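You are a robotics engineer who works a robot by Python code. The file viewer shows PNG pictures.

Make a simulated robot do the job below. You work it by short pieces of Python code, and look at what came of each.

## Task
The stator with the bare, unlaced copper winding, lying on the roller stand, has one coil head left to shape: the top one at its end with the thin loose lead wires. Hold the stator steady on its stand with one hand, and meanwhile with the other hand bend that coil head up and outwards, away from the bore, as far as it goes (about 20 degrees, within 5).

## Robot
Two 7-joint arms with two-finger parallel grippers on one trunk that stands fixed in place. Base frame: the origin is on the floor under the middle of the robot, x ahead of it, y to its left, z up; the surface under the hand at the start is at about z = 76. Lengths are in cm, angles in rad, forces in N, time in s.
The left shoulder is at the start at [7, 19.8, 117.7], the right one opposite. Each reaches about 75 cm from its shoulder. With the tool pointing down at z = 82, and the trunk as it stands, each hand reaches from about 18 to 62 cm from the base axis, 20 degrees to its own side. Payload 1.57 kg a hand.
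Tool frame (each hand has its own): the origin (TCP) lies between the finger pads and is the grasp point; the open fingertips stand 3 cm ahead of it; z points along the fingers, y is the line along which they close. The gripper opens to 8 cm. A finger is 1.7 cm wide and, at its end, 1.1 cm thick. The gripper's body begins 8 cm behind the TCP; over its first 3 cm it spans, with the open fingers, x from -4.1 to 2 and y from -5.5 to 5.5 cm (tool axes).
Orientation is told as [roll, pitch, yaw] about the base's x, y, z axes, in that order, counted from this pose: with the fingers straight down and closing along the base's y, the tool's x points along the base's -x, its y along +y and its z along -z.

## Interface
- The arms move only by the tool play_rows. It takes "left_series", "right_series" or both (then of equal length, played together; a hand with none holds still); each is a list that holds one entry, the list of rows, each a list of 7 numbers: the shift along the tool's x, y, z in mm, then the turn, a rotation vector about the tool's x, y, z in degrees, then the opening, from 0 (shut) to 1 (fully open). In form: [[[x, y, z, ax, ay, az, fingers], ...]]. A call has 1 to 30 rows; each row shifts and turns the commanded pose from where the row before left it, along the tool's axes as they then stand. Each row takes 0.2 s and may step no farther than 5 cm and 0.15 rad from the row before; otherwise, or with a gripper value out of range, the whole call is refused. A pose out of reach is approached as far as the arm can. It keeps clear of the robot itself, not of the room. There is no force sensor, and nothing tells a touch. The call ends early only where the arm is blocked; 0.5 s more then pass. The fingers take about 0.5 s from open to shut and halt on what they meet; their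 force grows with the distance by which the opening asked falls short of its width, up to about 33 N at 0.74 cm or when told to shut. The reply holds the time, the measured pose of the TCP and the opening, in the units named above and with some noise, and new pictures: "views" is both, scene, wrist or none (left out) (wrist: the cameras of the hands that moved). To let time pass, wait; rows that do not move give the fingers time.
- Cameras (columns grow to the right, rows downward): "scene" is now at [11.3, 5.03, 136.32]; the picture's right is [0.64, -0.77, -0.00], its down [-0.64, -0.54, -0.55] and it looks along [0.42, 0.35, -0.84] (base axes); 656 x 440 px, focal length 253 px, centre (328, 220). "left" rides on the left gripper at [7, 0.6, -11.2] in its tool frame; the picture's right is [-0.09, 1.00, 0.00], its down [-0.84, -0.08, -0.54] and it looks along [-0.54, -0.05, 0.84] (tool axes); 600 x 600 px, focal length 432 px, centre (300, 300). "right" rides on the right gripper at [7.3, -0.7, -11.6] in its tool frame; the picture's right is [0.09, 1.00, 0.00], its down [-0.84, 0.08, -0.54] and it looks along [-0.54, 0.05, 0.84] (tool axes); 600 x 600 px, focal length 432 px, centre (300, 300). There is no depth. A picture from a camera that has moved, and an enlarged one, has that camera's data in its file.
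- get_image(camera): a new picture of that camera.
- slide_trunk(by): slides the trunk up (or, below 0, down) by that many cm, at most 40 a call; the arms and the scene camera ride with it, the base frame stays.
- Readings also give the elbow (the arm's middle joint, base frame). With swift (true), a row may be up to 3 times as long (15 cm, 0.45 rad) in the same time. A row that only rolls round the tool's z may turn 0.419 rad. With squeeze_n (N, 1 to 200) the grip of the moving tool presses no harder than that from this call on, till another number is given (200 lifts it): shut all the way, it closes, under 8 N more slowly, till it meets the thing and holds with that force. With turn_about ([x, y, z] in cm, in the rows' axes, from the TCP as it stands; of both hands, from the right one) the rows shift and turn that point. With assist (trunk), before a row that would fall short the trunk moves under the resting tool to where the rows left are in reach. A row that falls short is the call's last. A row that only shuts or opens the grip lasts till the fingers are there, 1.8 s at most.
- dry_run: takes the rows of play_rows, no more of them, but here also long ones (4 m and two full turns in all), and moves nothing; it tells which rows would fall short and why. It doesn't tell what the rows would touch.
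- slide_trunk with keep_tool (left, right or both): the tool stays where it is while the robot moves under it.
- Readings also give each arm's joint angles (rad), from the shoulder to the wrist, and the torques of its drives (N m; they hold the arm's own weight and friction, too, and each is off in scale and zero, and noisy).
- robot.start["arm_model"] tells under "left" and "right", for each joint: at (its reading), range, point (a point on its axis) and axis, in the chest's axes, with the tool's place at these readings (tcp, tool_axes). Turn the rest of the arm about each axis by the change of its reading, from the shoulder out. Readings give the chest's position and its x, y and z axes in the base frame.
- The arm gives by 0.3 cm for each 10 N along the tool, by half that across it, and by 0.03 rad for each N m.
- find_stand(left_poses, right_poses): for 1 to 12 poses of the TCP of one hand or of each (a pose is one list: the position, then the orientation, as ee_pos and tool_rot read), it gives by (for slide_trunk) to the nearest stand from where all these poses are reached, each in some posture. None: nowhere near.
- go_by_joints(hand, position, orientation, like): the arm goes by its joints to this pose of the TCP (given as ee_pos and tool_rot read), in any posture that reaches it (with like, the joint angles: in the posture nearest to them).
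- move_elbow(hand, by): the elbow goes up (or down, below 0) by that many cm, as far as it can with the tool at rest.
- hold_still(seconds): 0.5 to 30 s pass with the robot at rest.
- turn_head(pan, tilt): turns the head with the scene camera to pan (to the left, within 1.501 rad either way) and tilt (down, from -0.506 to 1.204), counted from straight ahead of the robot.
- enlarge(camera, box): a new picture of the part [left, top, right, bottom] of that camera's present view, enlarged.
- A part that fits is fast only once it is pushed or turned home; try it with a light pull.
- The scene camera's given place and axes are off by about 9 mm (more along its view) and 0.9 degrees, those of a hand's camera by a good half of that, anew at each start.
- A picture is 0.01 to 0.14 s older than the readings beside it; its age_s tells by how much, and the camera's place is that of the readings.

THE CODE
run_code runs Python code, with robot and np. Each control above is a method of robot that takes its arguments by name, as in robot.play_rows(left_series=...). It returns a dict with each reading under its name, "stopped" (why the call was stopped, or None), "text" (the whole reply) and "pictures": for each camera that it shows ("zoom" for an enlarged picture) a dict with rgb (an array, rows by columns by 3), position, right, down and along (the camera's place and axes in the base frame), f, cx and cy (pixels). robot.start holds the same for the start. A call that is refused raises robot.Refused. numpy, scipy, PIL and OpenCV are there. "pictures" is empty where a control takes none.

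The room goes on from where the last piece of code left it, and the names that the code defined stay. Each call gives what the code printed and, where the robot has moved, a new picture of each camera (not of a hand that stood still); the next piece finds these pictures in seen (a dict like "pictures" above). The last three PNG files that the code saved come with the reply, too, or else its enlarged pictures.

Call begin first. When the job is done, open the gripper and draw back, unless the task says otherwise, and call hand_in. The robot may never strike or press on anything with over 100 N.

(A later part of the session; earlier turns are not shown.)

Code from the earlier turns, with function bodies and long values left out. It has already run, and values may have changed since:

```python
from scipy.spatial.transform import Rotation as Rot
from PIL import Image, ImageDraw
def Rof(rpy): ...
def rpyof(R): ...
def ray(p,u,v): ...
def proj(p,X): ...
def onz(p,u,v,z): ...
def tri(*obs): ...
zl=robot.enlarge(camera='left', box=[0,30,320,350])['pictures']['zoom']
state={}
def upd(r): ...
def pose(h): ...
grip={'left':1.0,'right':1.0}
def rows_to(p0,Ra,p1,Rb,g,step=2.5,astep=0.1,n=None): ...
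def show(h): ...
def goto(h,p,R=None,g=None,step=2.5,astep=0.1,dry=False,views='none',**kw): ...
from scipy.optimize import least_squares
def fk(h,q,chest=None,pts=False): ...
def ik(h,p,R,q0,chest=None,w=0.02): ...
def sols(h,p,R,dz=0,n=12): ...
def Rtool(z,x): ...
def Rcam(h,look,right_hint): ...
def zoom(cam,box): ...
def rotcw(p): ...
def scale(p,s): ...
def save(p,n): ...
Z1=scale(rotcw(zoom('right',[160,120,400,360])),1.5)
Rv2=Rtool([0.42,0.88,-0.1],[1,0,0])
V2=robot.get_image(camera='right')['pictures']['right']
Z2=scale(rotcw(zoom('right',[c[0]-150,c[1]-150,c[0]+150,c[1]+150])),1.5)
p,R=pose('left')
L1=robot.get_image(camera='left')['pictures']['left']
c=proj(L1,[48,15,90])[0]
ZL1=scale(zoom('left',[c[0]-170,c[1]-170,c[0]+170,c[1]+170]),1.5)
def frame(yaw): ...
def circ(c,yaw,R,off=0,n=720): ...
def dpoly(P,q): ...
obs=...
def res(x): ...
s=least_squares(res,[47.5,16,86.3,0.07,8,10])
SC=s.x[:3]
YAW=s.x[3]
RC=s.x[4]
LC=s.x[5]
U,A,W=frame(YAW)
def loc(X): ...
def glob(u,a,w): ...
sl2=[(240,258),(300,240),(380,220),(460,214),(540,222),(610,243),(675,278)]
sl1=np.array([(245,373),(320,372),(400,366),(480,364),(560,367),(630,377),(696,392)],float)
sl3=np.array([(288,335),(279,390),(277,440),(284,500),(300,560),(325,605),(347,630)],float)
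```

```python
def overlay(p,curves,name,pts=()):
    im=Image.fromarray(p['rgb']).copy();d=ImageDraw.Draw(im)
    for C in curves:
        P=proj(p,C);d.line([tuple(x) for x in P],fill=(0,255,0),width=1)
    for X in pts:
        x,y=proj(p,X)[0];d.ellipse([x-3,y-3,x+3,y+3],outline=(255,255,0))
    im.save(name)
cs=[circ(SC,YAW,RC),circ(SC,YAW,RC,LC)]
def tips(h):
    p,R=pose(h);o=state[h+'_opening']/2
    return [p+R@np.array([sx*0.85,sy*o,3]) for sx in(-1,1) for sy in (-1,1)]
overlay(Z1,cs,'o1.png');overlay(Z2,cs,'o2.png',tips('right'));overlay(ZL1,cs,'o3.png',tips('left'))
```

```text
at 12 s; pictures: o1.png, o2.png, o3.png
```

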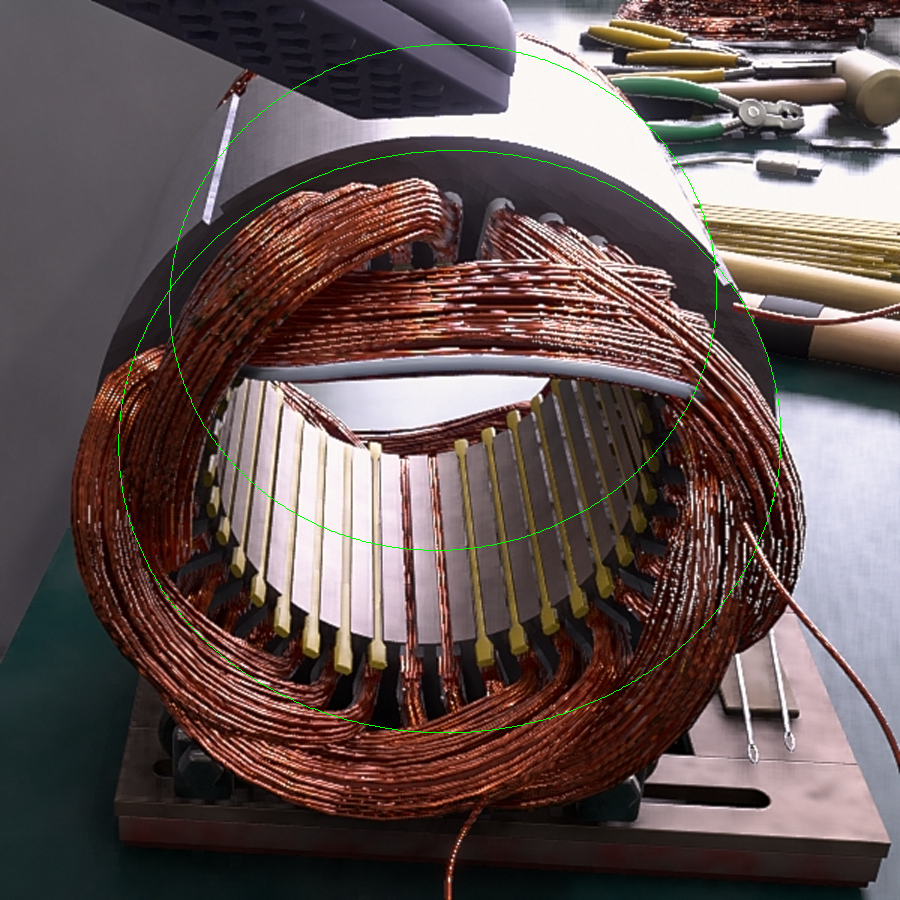

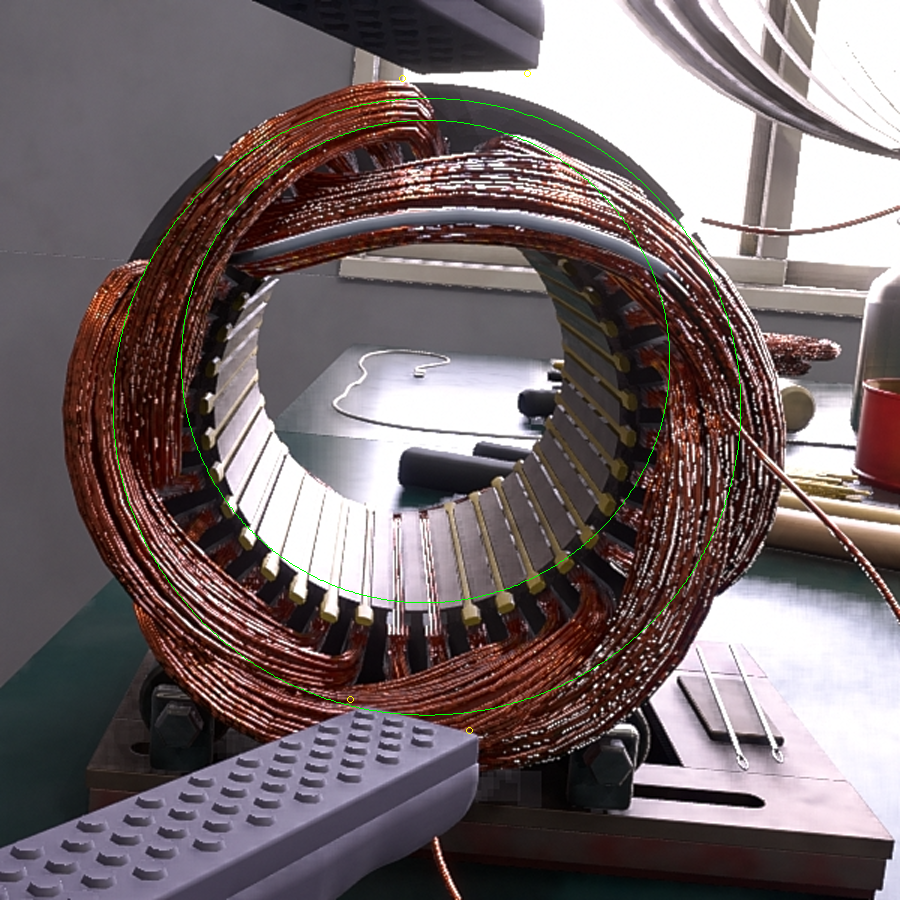

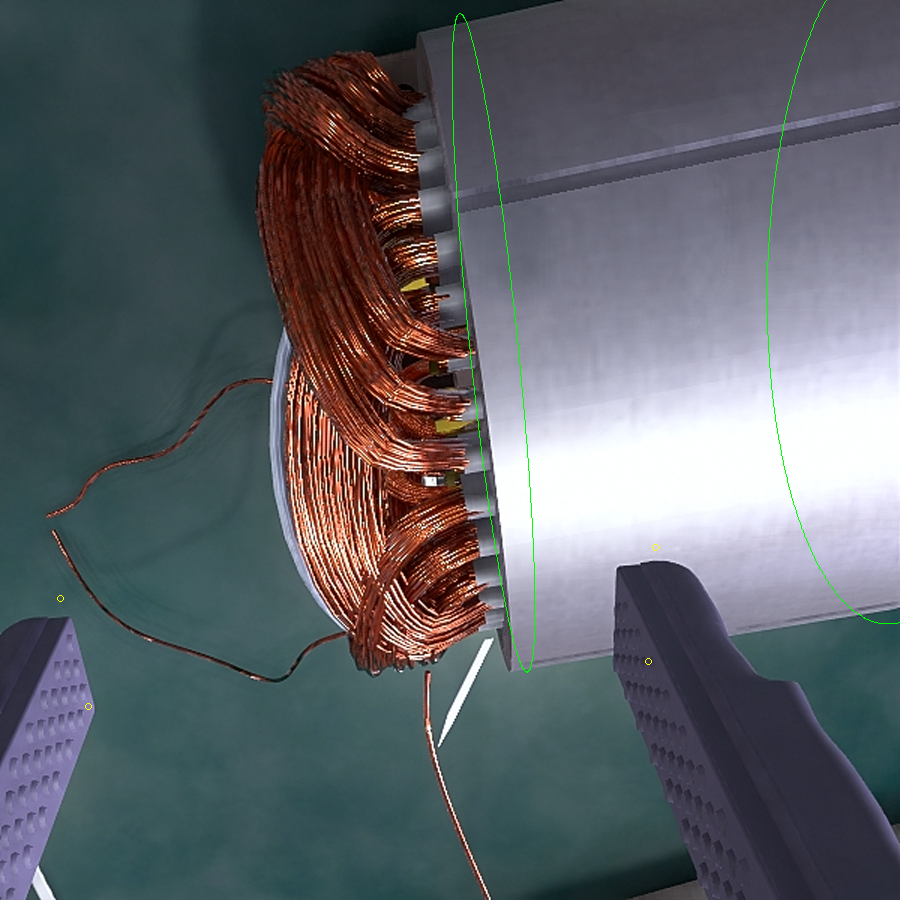

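```python
def corr(p,e,rot):
    # e: camera-frame correction (shift 3, rotvec 3) in the unrotated camera's axes
    q=dict(p)
    if rot: M=np.array([p['down'],-np.array(p['right']),p['along']]).T
    else: M=np.array([p['right'],p['down'],p['along']]).T
    D=Rot.from_rotvec(M@e[3:]).as_matrix()
    q['position']=np.array(p['position'])+M@e[:3]
    for k in('right','down','along'): q[k]=D@np.array(p[k])
    return q
w2={-11:None}
W2=[(207,404),(210,439),(217,473),(230,506),(247,538),(271,567),(298,592),(330,608),(365,616),None,None,(472,617),(505,603),(535,585),(565,563),(590,537),(608,505),(621,472),(628,436),(628,399),(620,362),(607,328)]
W1=[None,(213,503),(223,536),(238,566),(258,597),(283,626),(312,647),(344,660),(378,660),None,None,(486,657),(518,645),(549,625),(579,606),(603,586),(625,556),(639,524),(649,492),(654,458),None,None]
tipR=tips('right');tipL=tips('left')
def sd(p,c,yaw,R,off,q):
    P=proj(p,circ(c,yaw,R,off,240));return dpoly(P,np.array(q,float))
def res(x):
    c=x[:3];yaw=x[3];R=x[4];L=x[5];rw=x[6];ow=x[7];ph=x[8];eR=x[9:15];eL=x[15:21];tw=x[21];tz=x[22]
    cam={id(Z1):corr(Z1,eR,1),id(Z2):corr(Z2,eR,1),id(ZL1):corr(ZL1,eL,0),id(L1):corr(L1,eL,0),id(zl):corr(zl,eL,0)}
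    out=[]
    u,a,w=frame(yaw)
    for p,e,pts in obs:
        q=cam[id(p)];P=proj(q,circ(c,yaw,R,e*L,360));dist=np.linalg.norm(c-q['position'])
        out+=[dpoly(P,np.array(t))/p['f']*dist/0.08 for t in pts]
    for p,WW in((Z1,W1),(Z2,W2)):
        q=cam[id(p)]
        for i,t in enumerate(WW):
            if t is None: continue
            an=ph+np.radians(10*i);X=c-ow*a+rw*(np.cos(an)*u+np.sin(an)*w)
            out+=list((proj(q,X)[0]-t)/p['f']*28/0.08)
    for h,p,tt in(('right',Z2,{(-1,-1):(420,72),(1,-1):(538,68),(-1,1):(363,707),(1,1):(478,738)}),('left',ZL1,{(1,-1):(69,618),(-1,-1):(94,710),(1,1):(617,566),(-1,1):(614,668)})):
        pp,RR=PZ[h];q=cam[id(p)]
        for (sx,sy),t in tt.items():
            out+=list((proj(q,pp+RR@np.array([sx*tw,sy*3.99,tz]))[0]-t)/p['f']*16/0.06)
    out+=list(eR[:3]/0.4)+list(eR[3:]/0.009)+list(eL[:3]/0.4)+list(eL[3:]/0.009)+[(tw-.85)/.1,(tz-3)/.1]
    return np.array(out)
PZ={h:pose(h) for h in('left','right')}
x0=np.r_[47,15.8,86.4,0.06,8,10,4.9,.5,np.radians(175),np.zeros(12),.85,3]
s=least_squares(res,x0,x_scale=np.r_[1,1,1,.05,1,1,1,1,.05,[1,1,1,.03,.03,.03]*2,1,1],max_nfev=60)
print(np.round(s.x,3));print(np.round(s.fun,1))
```

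```text
[ 4.7213e+01  1.5982e+01  8.6408e+01  9.5000e-02  7.7270e+00  9.7410e+00
  4.9260e+00  5.7300e-01  3.1380e+00 -1.2000e-02  6.1000e-01  1.1200e-01
  2.4000e-02  1.0000e-03  2.0000e-03  3.0400e-01 -4.7000e-02 -1.5190e+00
 -9.0000e-03 -5.0000e-03  1.0000e-03  8.0600e-01  2.8110e+00]
[ 0.1  0.3  1.4  0.7  0.4  1.3  1.3  0.1  0.6  1.1  0.1  0.6  0.5  0.6
  1.   0.1  0.3  1.2  0.6  0.5  1.7  0.7  1.   0.3  1.6  1.2  1.   0.9
  1.4  1.2  0.5  0.2  1.2  0.3  0.8  0.5  0.4  1.3  0.2  1.   0.2  0.8
  0.2 -0.2  0.2 -1.6  0.1 -2.2  0.1 -2.   0.1 -0.1 -0.2 -0.1  0.3  0.
  0.5  0.9  0.4  0.6  0.6 -0.4  0.3  0.   0.5  0.3  0.3  0.1 -0.3  0.1
 -0.4  0.4 -0.9  0.7 -0.8  1.  -0.7  1.  -0.1  0.5 -0.2 -0.1  0.1 -0.9
 -0.1 -0.7 -0.4  0.2 -0.5 -0.3 -0.2  0.2  0.2  0.3 -0.3  0.1 -0.6 -0.2
 -0.4  0.1 -0.4 -0.1 -0.3 -0.  -0.1  0.1  0.5  0.4  0.7  0.2 -0.6  0.4
  0.1  0.2  0.3 -0.6  0.4 -1.   0.3 -0.6  0.1 -0.3 -0.3  0.4 -0.3 -0.4
 -0.   1.5  0.3  2.6  0.1  0.2  0.8 -0.1 -3.8 -0.9 -0.6  0.2 -0.4 -1.9]
at 12 s; pictures: none, as the robot has not moved
```

```python
_res=res
def res2(x):
    o=_res(x);o[-12]*=0.4;o[-6]*=0.4;return o
s=least_squares(res2,s.x,x_scale=np.r_[1,1,1,.05,1,1,1,1,.05,[1,1,1,.03,.03,.03]*2,1,1],max_nfev=60)
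np.set_printoptions(suppress=True,precision=3,linewidth=150)
print(s.x, s.cost)
SC=s.x[:3];YAW=s.x[3];RC=s.x[4];LC=s.x[5];eR=s.x[9:15];eL=s.x[15:21]
U,A,W=frame(YAW)
cZ1,cZ2,cZL1=corr(Z1,eR,1),corr(Z2,eR,1),corr(ZL1,eL,0)
for q in sl2:
    o,d=ray(cZ2,*q);ts=np.linspace(18,35,400);X=o+ts[:,None]*d
    e1=[dpoly(sl1,x) for x in proj(cZ1,X)];e3=[dpoly(sl3,x) for x in proj(cZL1,X)]
    print(q,np.round(loc(X[np.argmin(e1)]),2),round(min(e1),1),np.round(loc(X[np.argmin(e3)]),2),round(min(e3),1))
cs=[circ(SC,YAW,RC),circ(SC,YAW,RC,LC),circ(SC,YAW,4.8)]
overlay(cZ1,cs,'o1.png');overlay(cZL1,cs,'o3.png',tips('left'))
print('plate',tri((cZ1,890,845),(cZ2,893,838)),tri((cZ1,115,802),(cZ2,88,772)))
```

```text
[47.209 15.993 86.439  0.095  7.739  9.745  4.933  0.532  3.138  0.024  0.616  0.105  0.024 -0.002  0.002  0.296 -0.052 -1.582 -0.009 -0.005  0.002
  0.807  2.802] 37.77095453875503
(240, 258) [-4.15 -2.75  3.63] 0.2 [-4.05 -4.06  3.7 ] 58.8
(300, 240) [-2.86 -3.72  4.13] 0.2 [-2.86 -3.93  4.14] 0.1
(380, 220) [-1.28 -4.47  4.65] 0.2 [-1.28 -4.51  4.66] 0.9
(460, 214) [ 0.27 -4.73  4.88] 0.4 [ 0.27 -4.73  4.88] 0.4
(540, 222) [ 1.85 -4.66  4.82] 0.1 [ 1.84 -4.7   4.82] 0.5
(610, 243) [ 3.32 -4.32  4.5 ] 0.3 [ 3.3  -4.44  4.5 ] 0.0
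(675, 278) [ 4.9  -3.48  3.85] 8.4 [ 4.74 -4.09  3.88] 7.4
plate (array([59.127, 15.343, 77.542]), [0.00270721846838059, 0.002707218468375238]) (array([40.129, 14.055, 77.471]), [0.007344317241606621, 0.007344317241598031])
at 12 s; pictures: o1.png, o3.png
```

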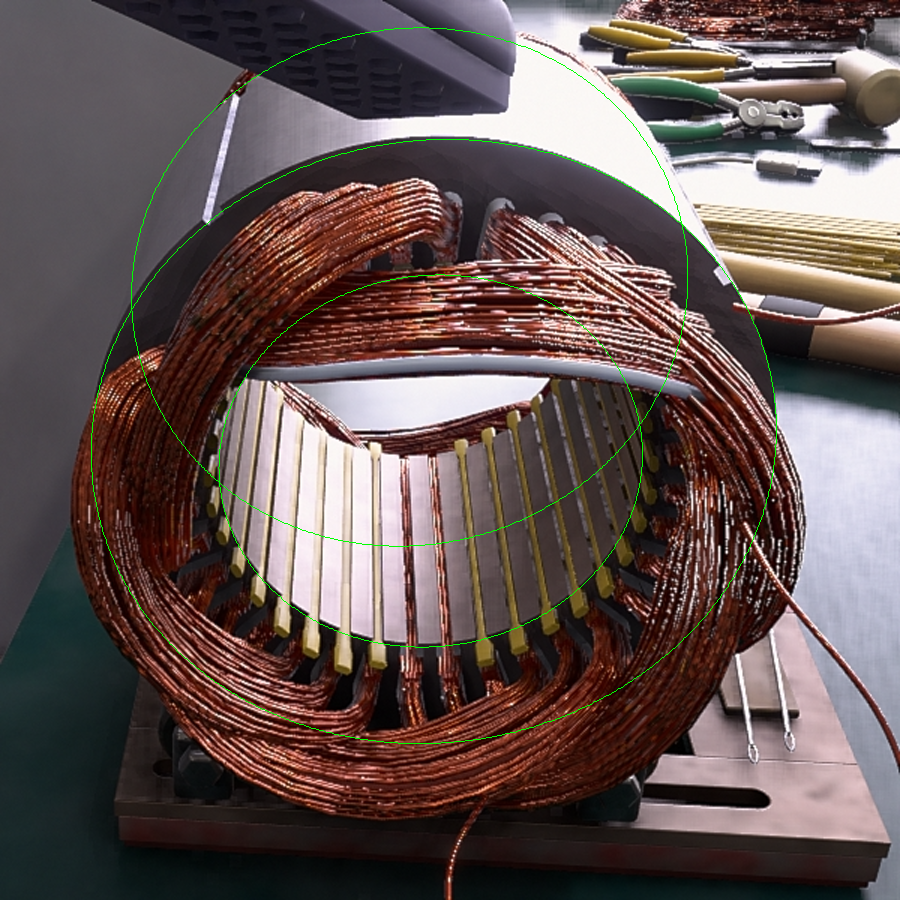

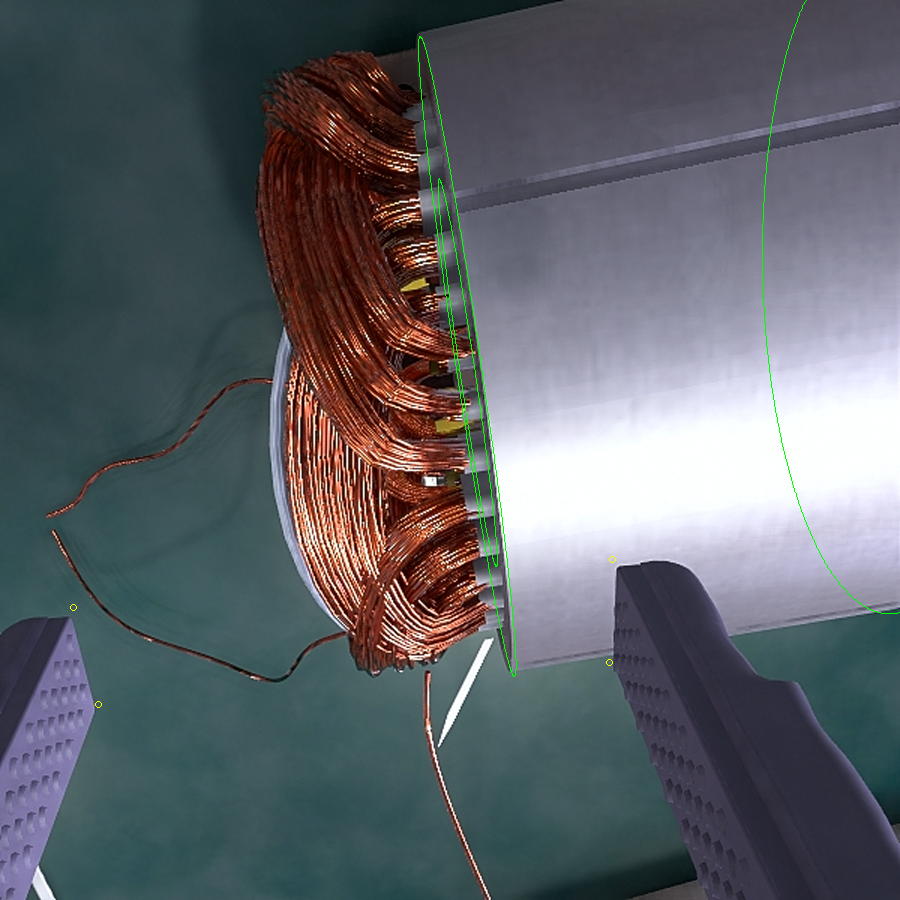

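```python
RL=Rtool([0,0,-1],A)
goto('left',glob(0,3.2,16),RL,dry=True)
goto('left',glob(0,3.2,16),RL)
goto('left',glob(0,3.2,11.5),RL,step=1.5)
def cam(h):
    p=robot.get_image(camera=h)['pictures'][h]
    return corr(p,eR if h=='right' else eL,0)
def czoom(h,X,half=150,s=1.5):
    p=cam(h);c=proj(p,X)[0];c=np.clip(c,half,600-half)
    z=corr(zoom(h,[c[0]-half,c[1]-half,c[0]+half,c[1]+half]),eR if h=='right' else eL,0)
    if h=='right': z=rotcw(z)
    return scale(z,s)
print(loc(state['left_ee_pos']))
```

```text
every row is in reach
left [47.07, 19.15, 102.3] [0.001, 0.002, -1.482] open 7.97 elbow [24.52, 37.82, 116.81] 
  q [1.461, 0.902, -1.258, 1.909, 1.576, -1.805, -0.485] 
  tq [11.05, 0.21, 6.07, -0.26, -0.79, -0.05, 0.04]
left [46.92, 19.34, 97.88] [0.002, -0.004, -1.472] open 7.97 elbow [23.78, 38.15, 114.85] 
  q [1.368, 0.929, -1.3, 1.936, 1.494, -1.709, -0.485] 
  tq [10.68, -0.1, 6.21, 0.59, -0.74, 0.11, 0.01]
[ 0.031  3.359 11.441]
at 17 s; pictures: scene, left
```

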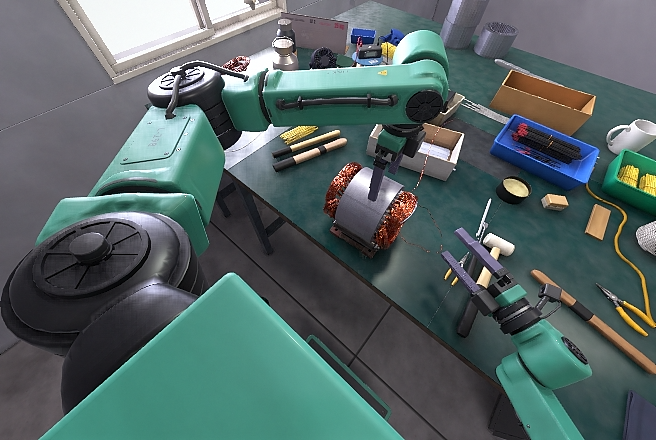

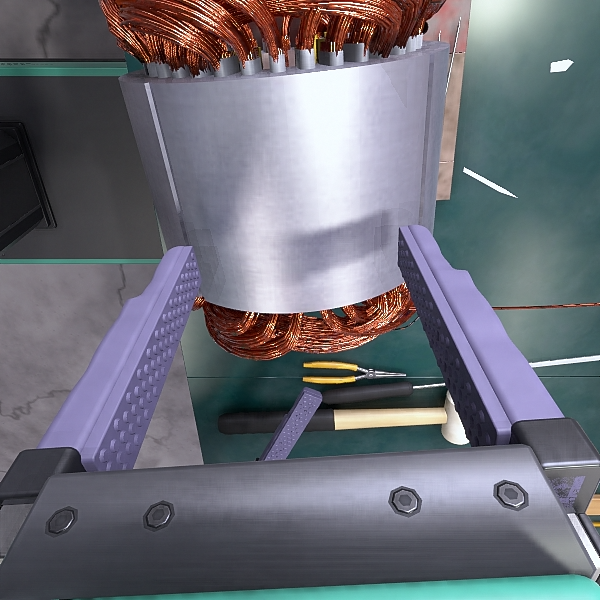

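```python
pl=cam('left');
cs=[circ(SC,YAW,RC),circ(SC,YAW,RC,LC)]
overlay(scale(pl,1.5),cs,'o1.png',tips('left'))
pr=cam('right')
overlay(scale(rotcw(pr),1.5),cs,'o2.png',tips('left'))
```

```text
at 17 s; pictures: o1.png, o2.png
```

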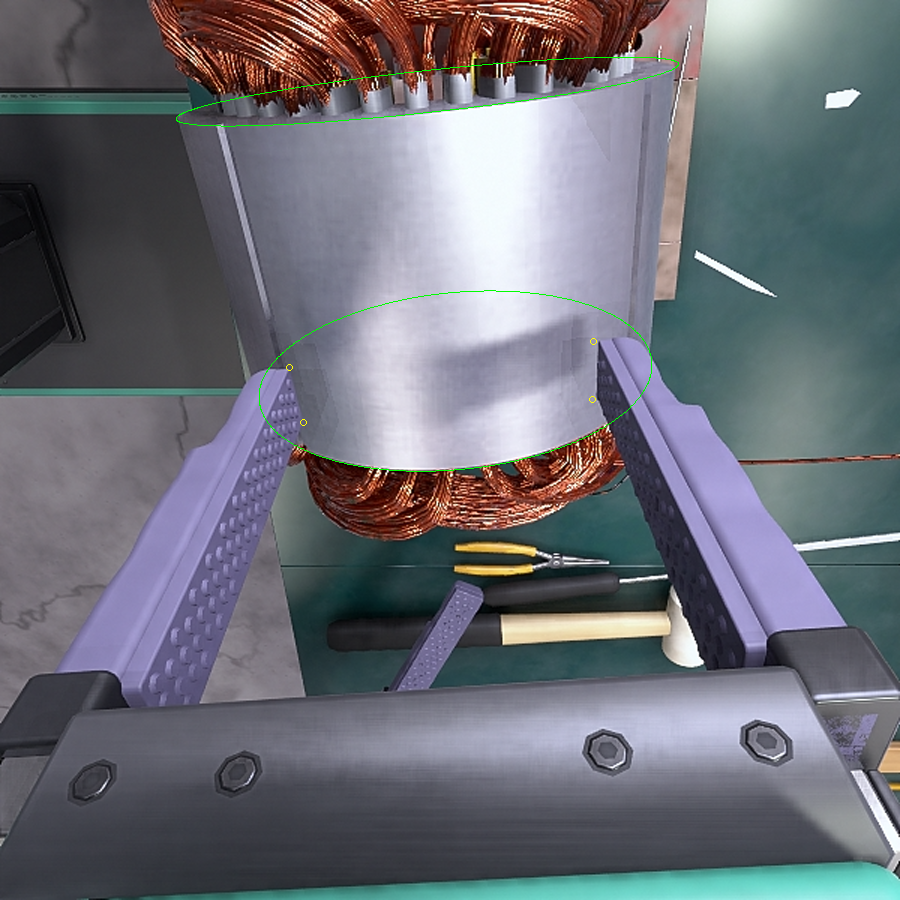

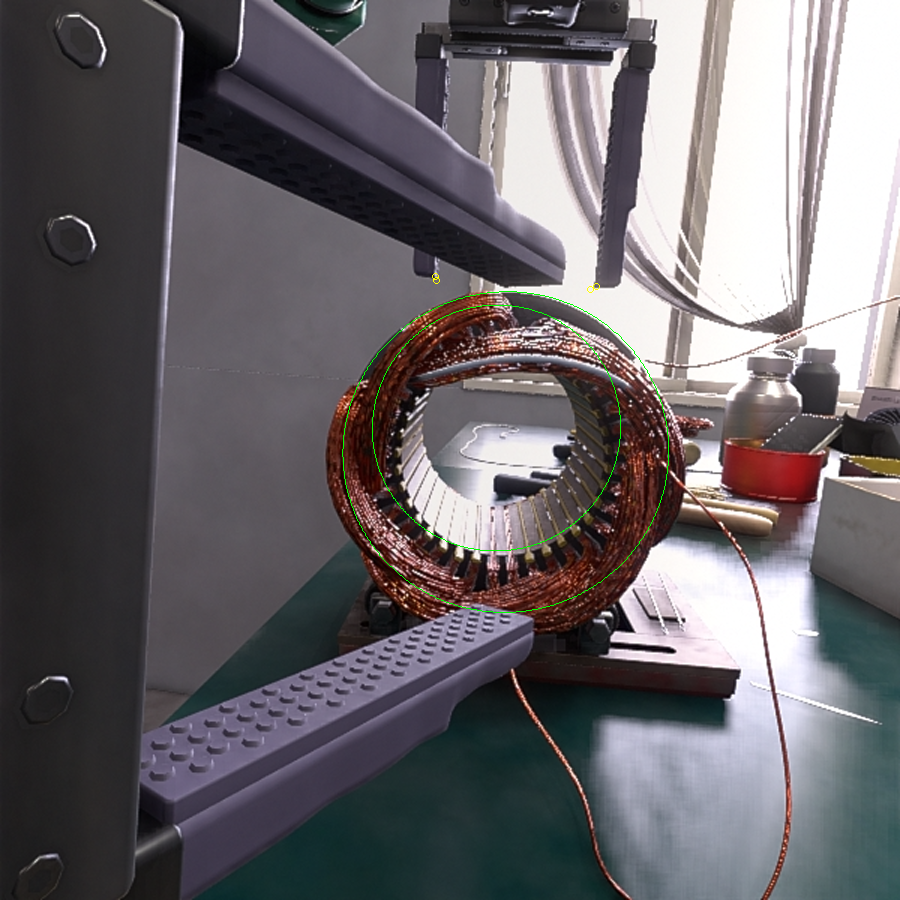

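```python
def rel(h,d=(0,0,0),rv=(0,0,0),g=None,n=1,**kw):
    # d, rv in tool axes (cm, deg), split over n rows
    if g is None: g=grip[h]
    grip[h]=g
    rows=[[*[float(x)*10/n for x in d],*[float(x)/n for x in rv],float(g)]]*n
    r=upd(robot.play_rows(**{h+'_series':[rows]},views='none',**kw))
    if r['stopped']: print('STOP',r['stopped'])
    return r
def jac(h,q):
    p,R=fk(h,q);J=np.zeros((6,7))
    for i in range(7):
        d=np.zeros(7);d[i]=1e-4;p2,R2=fk(h,np.array(q)+d)
        J[:3,i]=(p2-p)/1e-4/100;J[3:,i]=Rot.from_matrix(R2@R.T).as_rotvec()/1e-4
    return J
def force(h,tq0):
    J=jac(h,state[h+'_joint angles']);dt=np.array(state[h+'_joint torques'])-tq0
    return np.linalg.lstsq(J[:3].T,dt,rcond=None)[0]
tqL=np.array(state['left_joint torques']);cw=loc(state['left_ee_pos'])[2]
for d in (0.8,0.4,0.3,0.3,0.3):
    rel('left',(0,0,d),n=2);cw-=d
    print(round(cw,2),loc(state['left_ee_pos']),state['left_tool_rot'],state['left_opening'],force('left',tqL),state['left_joint torques'])
```

```text
10.64 [ 0.094  3.182 10.711] [0.002, -0.004, -1.472] 7.97 [ 1.597  0.475 -0.114] [11.14, -0.04, 6.24, 0.0, -0.9, 0.07, 0.05]
10.24 [-0.023  3.213 10.391] [0.002, -0.006, -1.472] 7.97 [ 0.837  0.37  -0.619] [11.0, -0.05, 5.63, 0.36, -0.96, 0.08, 0.09]
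9.94 [ 0.083  3.163 10.181] [0.002, -0.006, -1.472] 7.97 [0.137 0.096 0.7  ] [11.31, -0.19, 6.02, 0.62, -0.97, 0.0, 0.05]
9.64 [0.195 3.293 9.851] [0.002, -0.004, -1.472] 7.97 [0.512 1.44  0.034] [10.98, 0.63, 6.0, 0.23, -0.91, 0.11, 0.01]
9.34 [0.158 3.327 9.731] [0.002, -0.006, -1.472] 7.97 [-0.84   2.147 -1.958] [9.97, 1.1, 4.92, 0.47, -0.81, 0.05, -0.03]
at 20 s; pictures: scene, left
```

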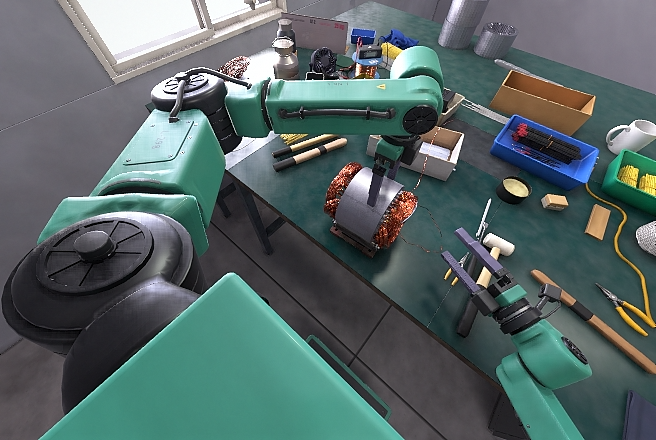

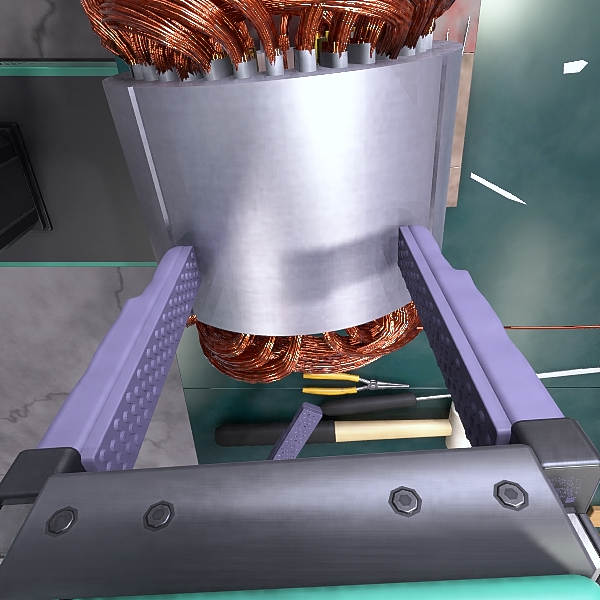

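```python
for d in (0.3,0.3):
    rel('left',(0,0,d),n=2);cw-=d
    print(round(cw,2),loc(state['left_ee_pos']),state['left_tool_rot'],state['left_opening'],force('left',tqL),state['left_joint torques'])
z=czoom('right',glob(0,0,3),170);overlay(z,cs,'o2.png',tips('left'))
```

```text
9.04 [-0.114  3.212  9.571] [0.0, -0.006, -1.472] 7.97 [ 2.808  0.202 -9.2  ] [8.06, -0.16, 3.2, -0.39, -0.67, 0.28, 0.03]
8.74 [-0.114  3.212  9.561] [0.0, -0.006, -1.472] 7.97 [  3.918   0.152 -17.065] [4.93, -0.17, 1.13, -0.83, -0.53, 0.34, 0.0]
at 22 s; pictures: scene, o2.png
```

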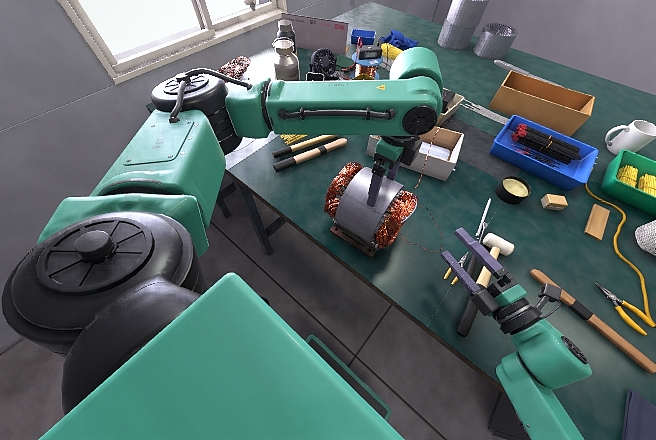

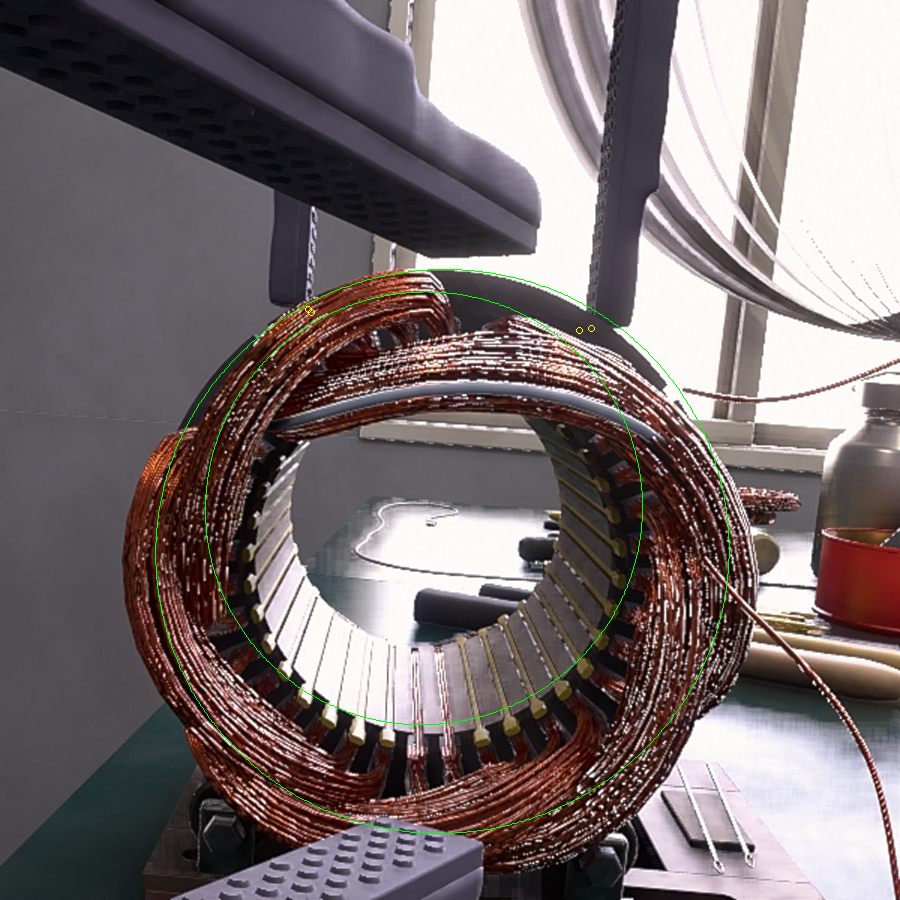

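```python
rel('left',g=0.95);rel('left',n=2)
print(loc(state['left_ee_pos']),state['left_opening'],force('left',tqL))
TH=np.radians(12)
RW=Rtool(A*np.cos(TH)-W*np.sin(TH),U)
TIP=np.array([0,3.99,2.9])   # front edge of the lower pad, tool axes
def tcp_for(u,a,w,R=RW): return glob(u,a,w)-R@TIP
def tipnow(): p,R=pose('right');return loc(p+R@TIP)
print(tcp_for(0.3,-8,3), tipnow())
goto('right',tcp_for(0.3,-8,2.8),RW,dry=True)
```

```text
[-0.13   3.254  9.781] 7.86 [  3.75    0.727 -15.84 ]
[48.458  6.06  93.945] [ -0.494 -15.109  -1.118]
every row is in reach
at 23 s; pictures: scene
```

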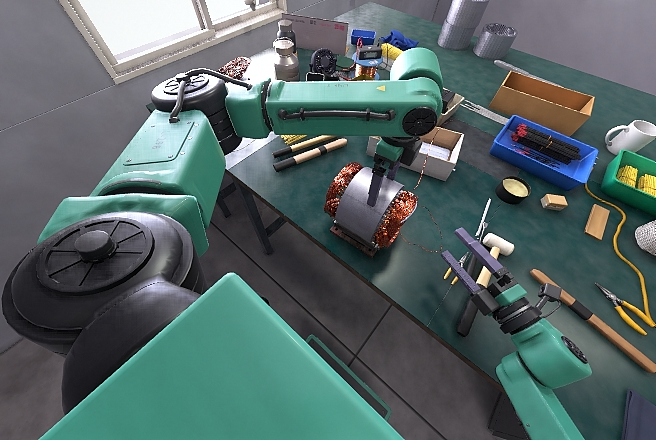

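```python
goto('right',tcp_for(0.3,-8,2.8),RW,step=1.5,astep=0.07)
print(tipnow(),loc(state['left_ee_pos']),force('left',tqL),state['chest position'])
P0=czoom('right',glob(0,-3,4),200);save(P0,'p0.png');POSE0=pose('right')
PL0=czoom('left',glob(0,-3,6),130);save(PL0,'pl0.png')
PS0=zoom('scene',[350,160,450,260]);save(PS0,'ps0.png')
```

```text
right [48.5, 6.33, 93.68] [-1.359, -0.006, -3.048] open 7.99 elbow [26.41, -28.8, 104.47] 
  q [0.948, 0.471, -1.421, 1.063, -0.436, 0.995, -0.319] 
  tq [16.84, 0.33, 6.74, 3.39, 1.18, 0.14, 0.08]
[ 0.343 -7.746  2.731] [-0.13   3.254  9.781] [  3.296   1.457 -15.151] [0.03, 0.07, 117.84]
at 26 s; pictures: scene, right, p0.png, pl0.png, ps0.png
```

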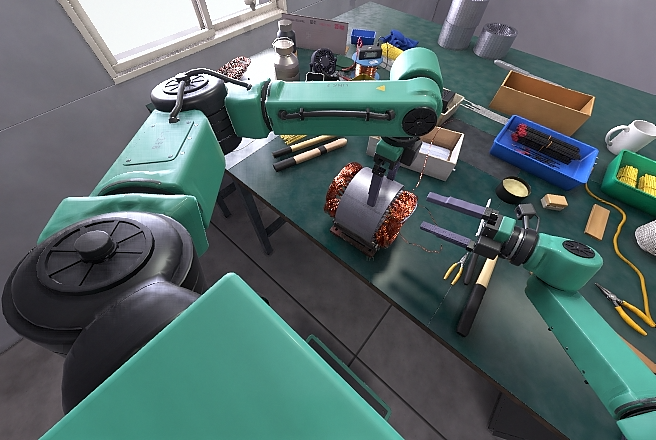

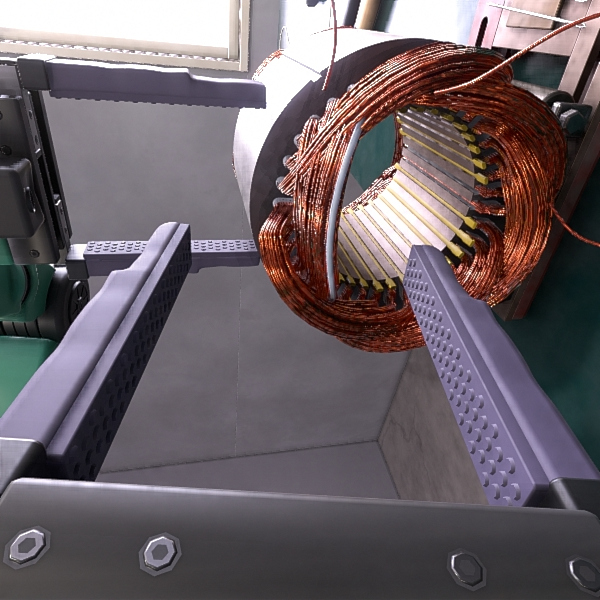

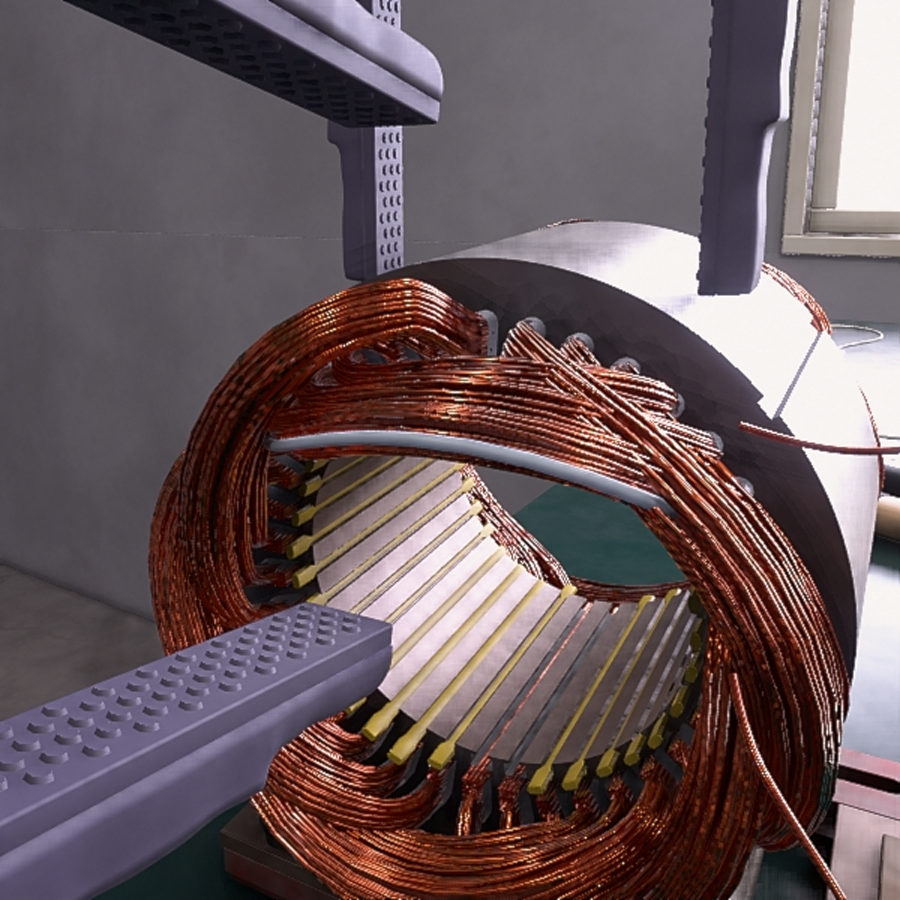

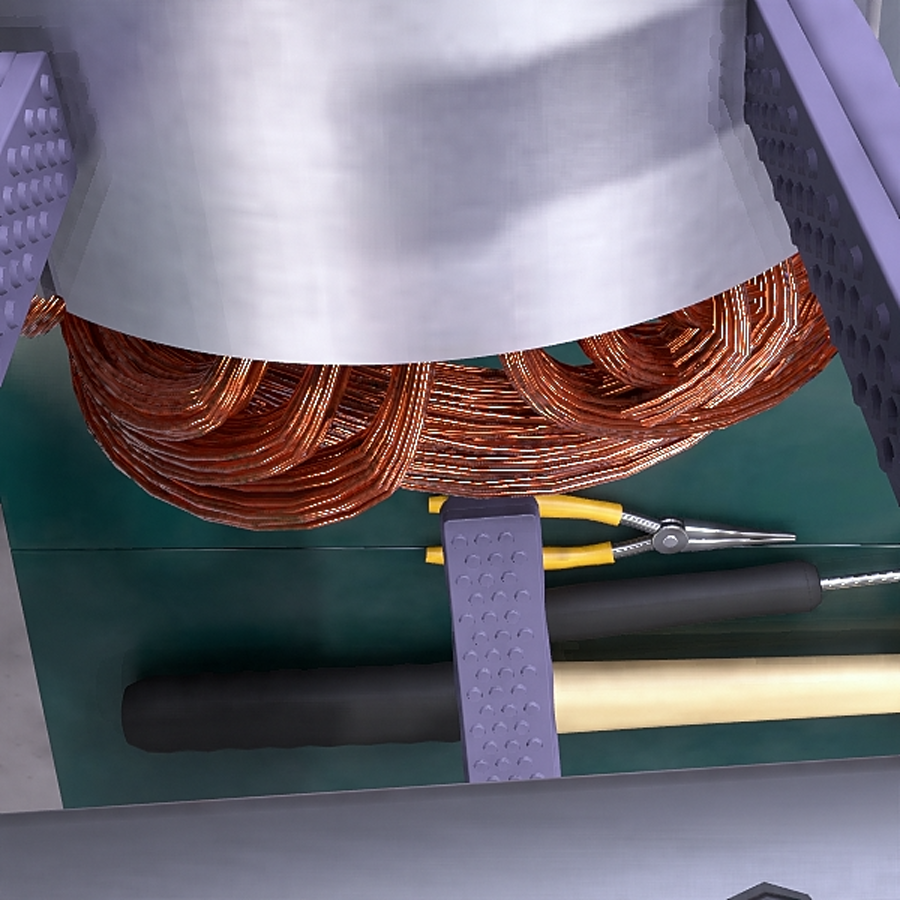

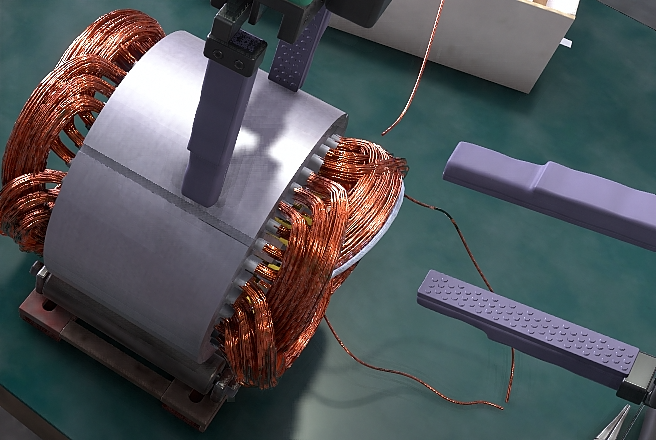

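```python
def relw(h,duaw,n=2,**kw):
    p,R=pose(h);d=duaw[0]*U+duaw[1]*A+duaw[2]*W
    return rel(h,R.T@d,n=n,**kw)
t=tipnow()
relw('right',(0,-2.4-t[1],0),n=6)
print(tipnow())
relw('right',(0,0,0.6),n=2)
print(tipnow());tqR=np.array(state['right_joint torques']);show('right')
ct=tipnow()
P1=czoom('right',glob(0,-3,5),150);save(P1,'p1.png');POSE1=pose('right')
PS1=zoom('scene',[350,160,450,260]);save(PS1,'ps1.png')
```

```text
[ 0.438 -2.441  2.731]
[ 0.708 -2.521  3.319]
right [48.36, 11.57, 94.27] [-1.358, -0.005, -3.049] open 7.99 elbow [27.19, -26.07, 104.39] 
  q [0.967, 0.349, -1.436, 1.033, -0.457, 0.906, -0.278] 
  tq [16.9, 0.02, 5.87, 3.81, 0.91, 0.08, 0.11]
at 28 s; pictures: scene, right, p1.png, ps1.png
```

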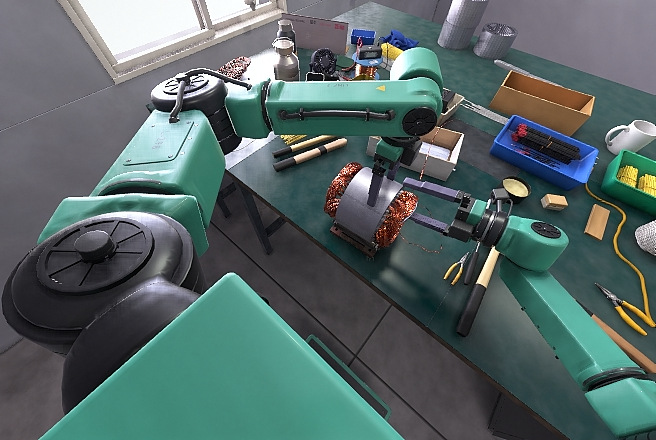

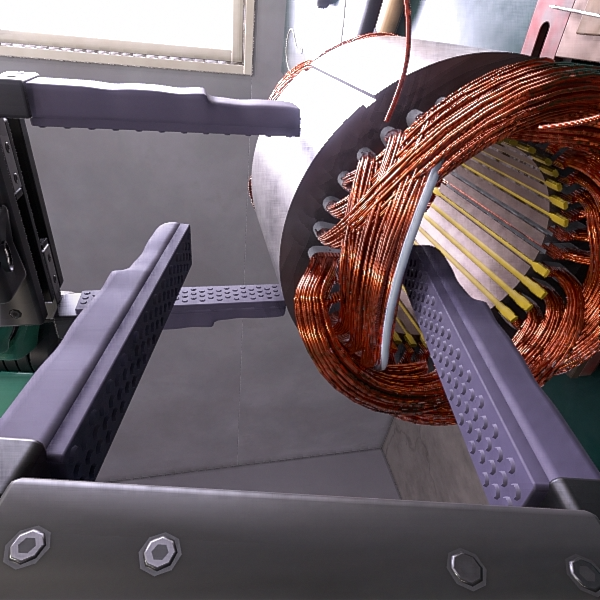

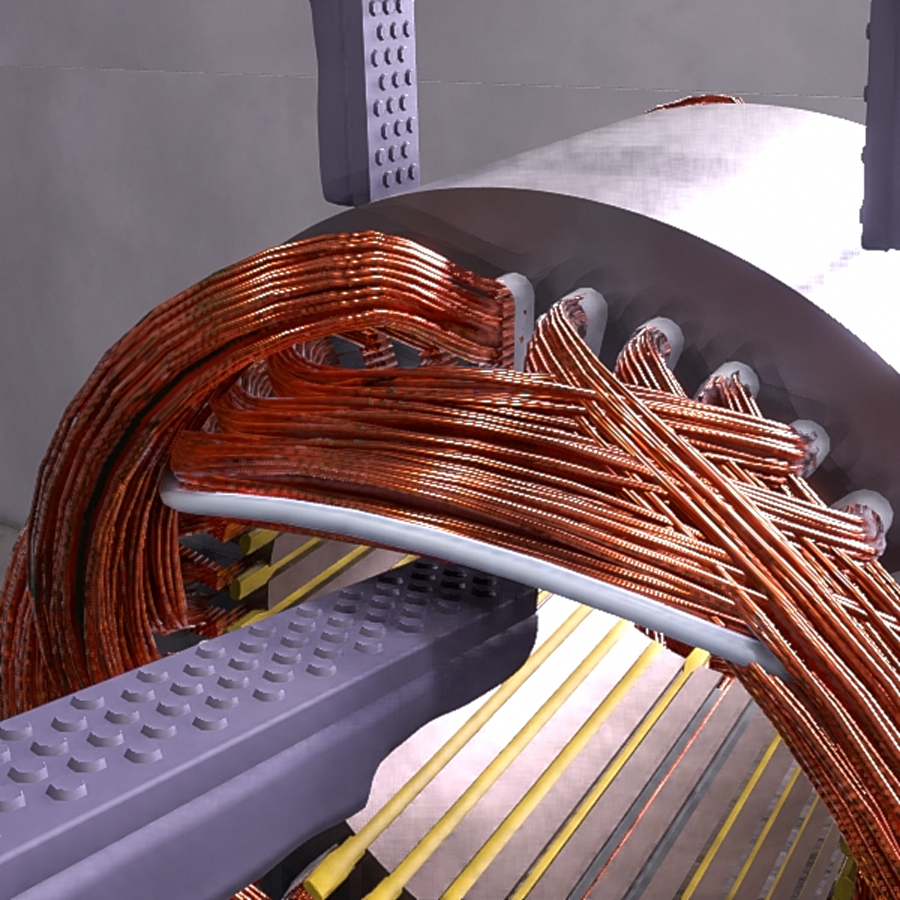

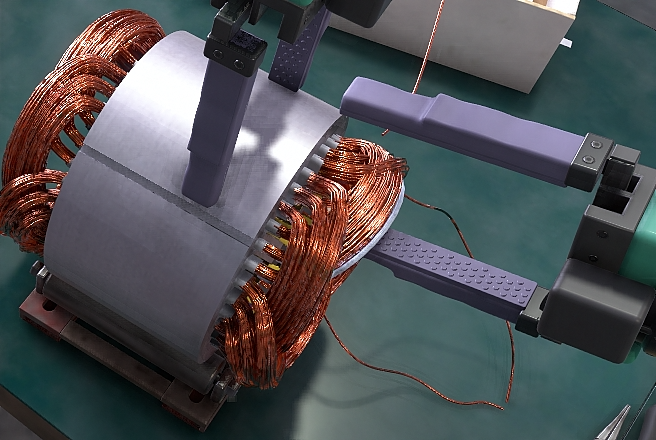

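```python
SL=np.array([[-4.15,-2.75,3.63],[-2.86,-3.8,4.13],[-1.28,-4.49,4.65],[0.27,-4.73,4.88],[1.85,-4.68,4.82],[3.32,-4.35,4.5],[4.8,-3.6,3.87]])
def slv(deg,ha=-0.3,hw=4.3):
    t=np.radians(deg);a=SL[:,1]-ha;w=SL[:,2]-hw
    a2=a*np.cos(t)+w*np.sin(t);w2=-a*np.sin(t)+w*np.cos(t)
    return np.array([glob(u,x+ha,y+hw) for u,x,y in zip(SL[:,0],a2,w2)])
def stepup(d,da=0):
    global ct
    relw('right',(0,da,d),n=3);ct=ct+[0,da,d]
    f=force('right',tqR)
    print('cmd',ct,'tip',tipnow(),'rot',state['right_tool_rot'],'F',np.array([f@U,f@A,f@W]),'open',state['right_opening'],'| L',loc(state['left_ee_pos']),force('left',tqL))
for i in range(3): stepup(0.3)
z=czoom('right',glob(0,-3,5),150);overlay(z,[circ(SC,YAW,RC),slv(0),slv(10),slv(20)],'o1.png')
save(zoom('scene',[350,160,450,260]),'ps.png')
```

```text
cmd [ 0.708 -2.521  3.619] tip [ 0.483 -2.46   3.562] rot [-1.36, -0.004, -3.047] F [-0.159 -1.018  0.787] open 7.99 | L [-0.129  3.264  9.781] [  3.08    1.461 -15.306]
cmd [ 0.708 -2.521  3.919] tip [ 0.381 -2.395  3.96 ] rot [-1.359, -0.004, -3.048] F [-1.334 -1.712  4.149] open 7.99 | L [-0.119  3.263  9.781] [  2.835   2.274 -14.811]
cmd [ 0.708 -2.521  4.219] tip [ 0.392 -2.413  3.959] rot [-1.353, -0.004, -3.048] F [ 0.553 -2.935 16.82 ] open 7.99 | L [-0.109  3.262  9.781] [  4.677   1.076 -16.149]
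at 30 s; pictures: scene, right, o1.png, ps.png
```

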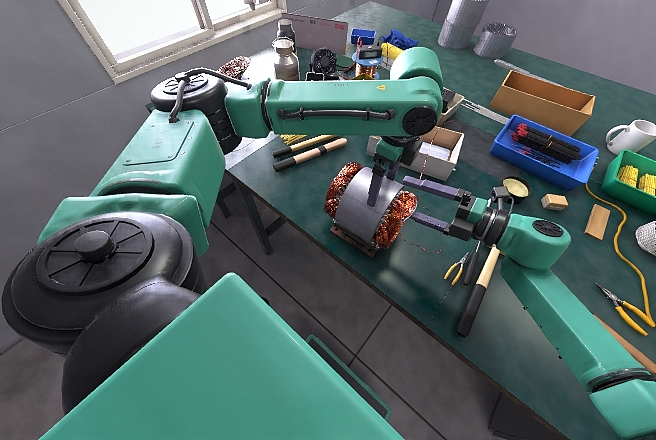

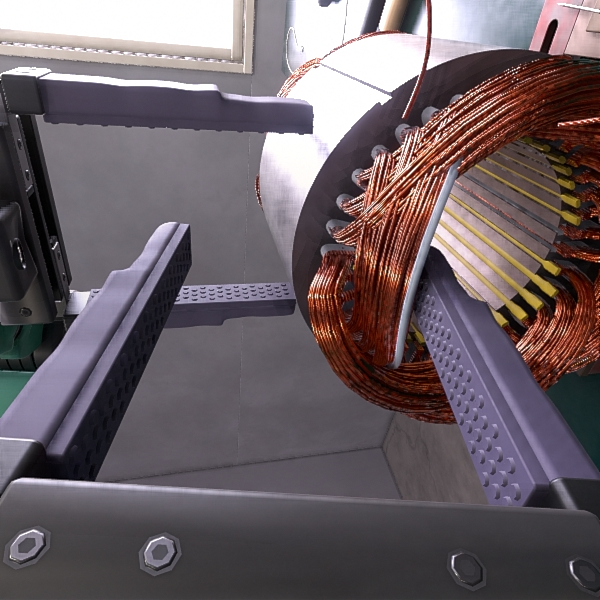

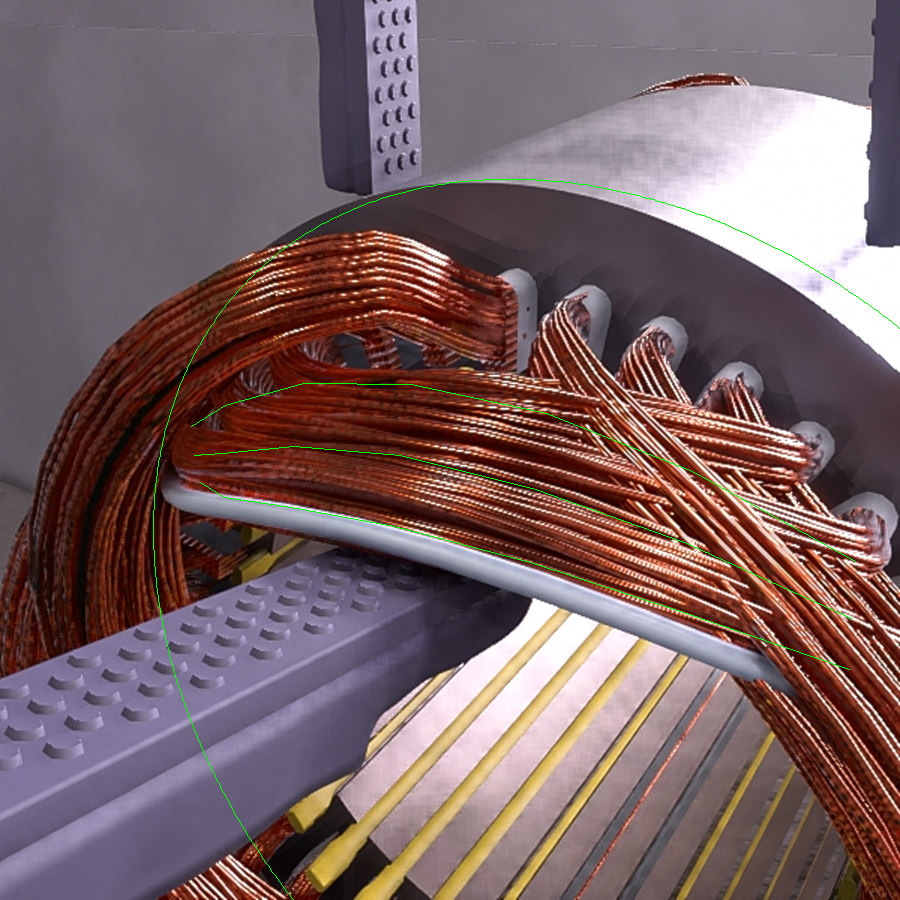

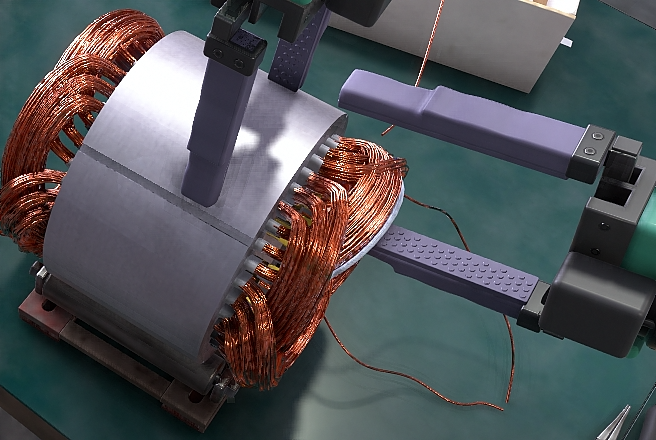

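```python
for i in range(3):
    stepup(0.2)
    if force('right',tqR)[2]>40: break
z=czoom('right',glob(0,-3,5),150);overlay(z,[circ(SC,YAW,RC),slv(0),slv(10),slv(20)],'o1.png')
save(zoom('scene',[350,160,450,260]),'ps.png')
```

```text
cmd [ 0.708 -2.521  4.419] tip [ 0.489 -2.391  4.019] rot [-1.353, -0.003, -3.048] F [ 1.277 -2.659 21.726] open 8.0 | L [-0.079  3.259  9.781] [  4.466   1.782 -16.244]
cmd [ 0.708 -2.521  4.619] tip [ 0.37  -2.2    4.209] rot [-1.353, -0.004, -3.047] F [ 4.437 -1.059 21.147] open 8.0 | L [-0.079  3.259  9.781] [  4.234   0.729 -16.736]
cmd [ 0.708 -2.521  4.819] tip [ 0.441 -2.256  4.399] rot [-1.353, -0.003, -3.048] F [ 1.579 -2.755 22.378] open 8.0 | L [-0.078  3.269  9.781] [  4.986   2.193 -17.515]
at 33 s; pictures: scene, right, o1.png, ps.png
```

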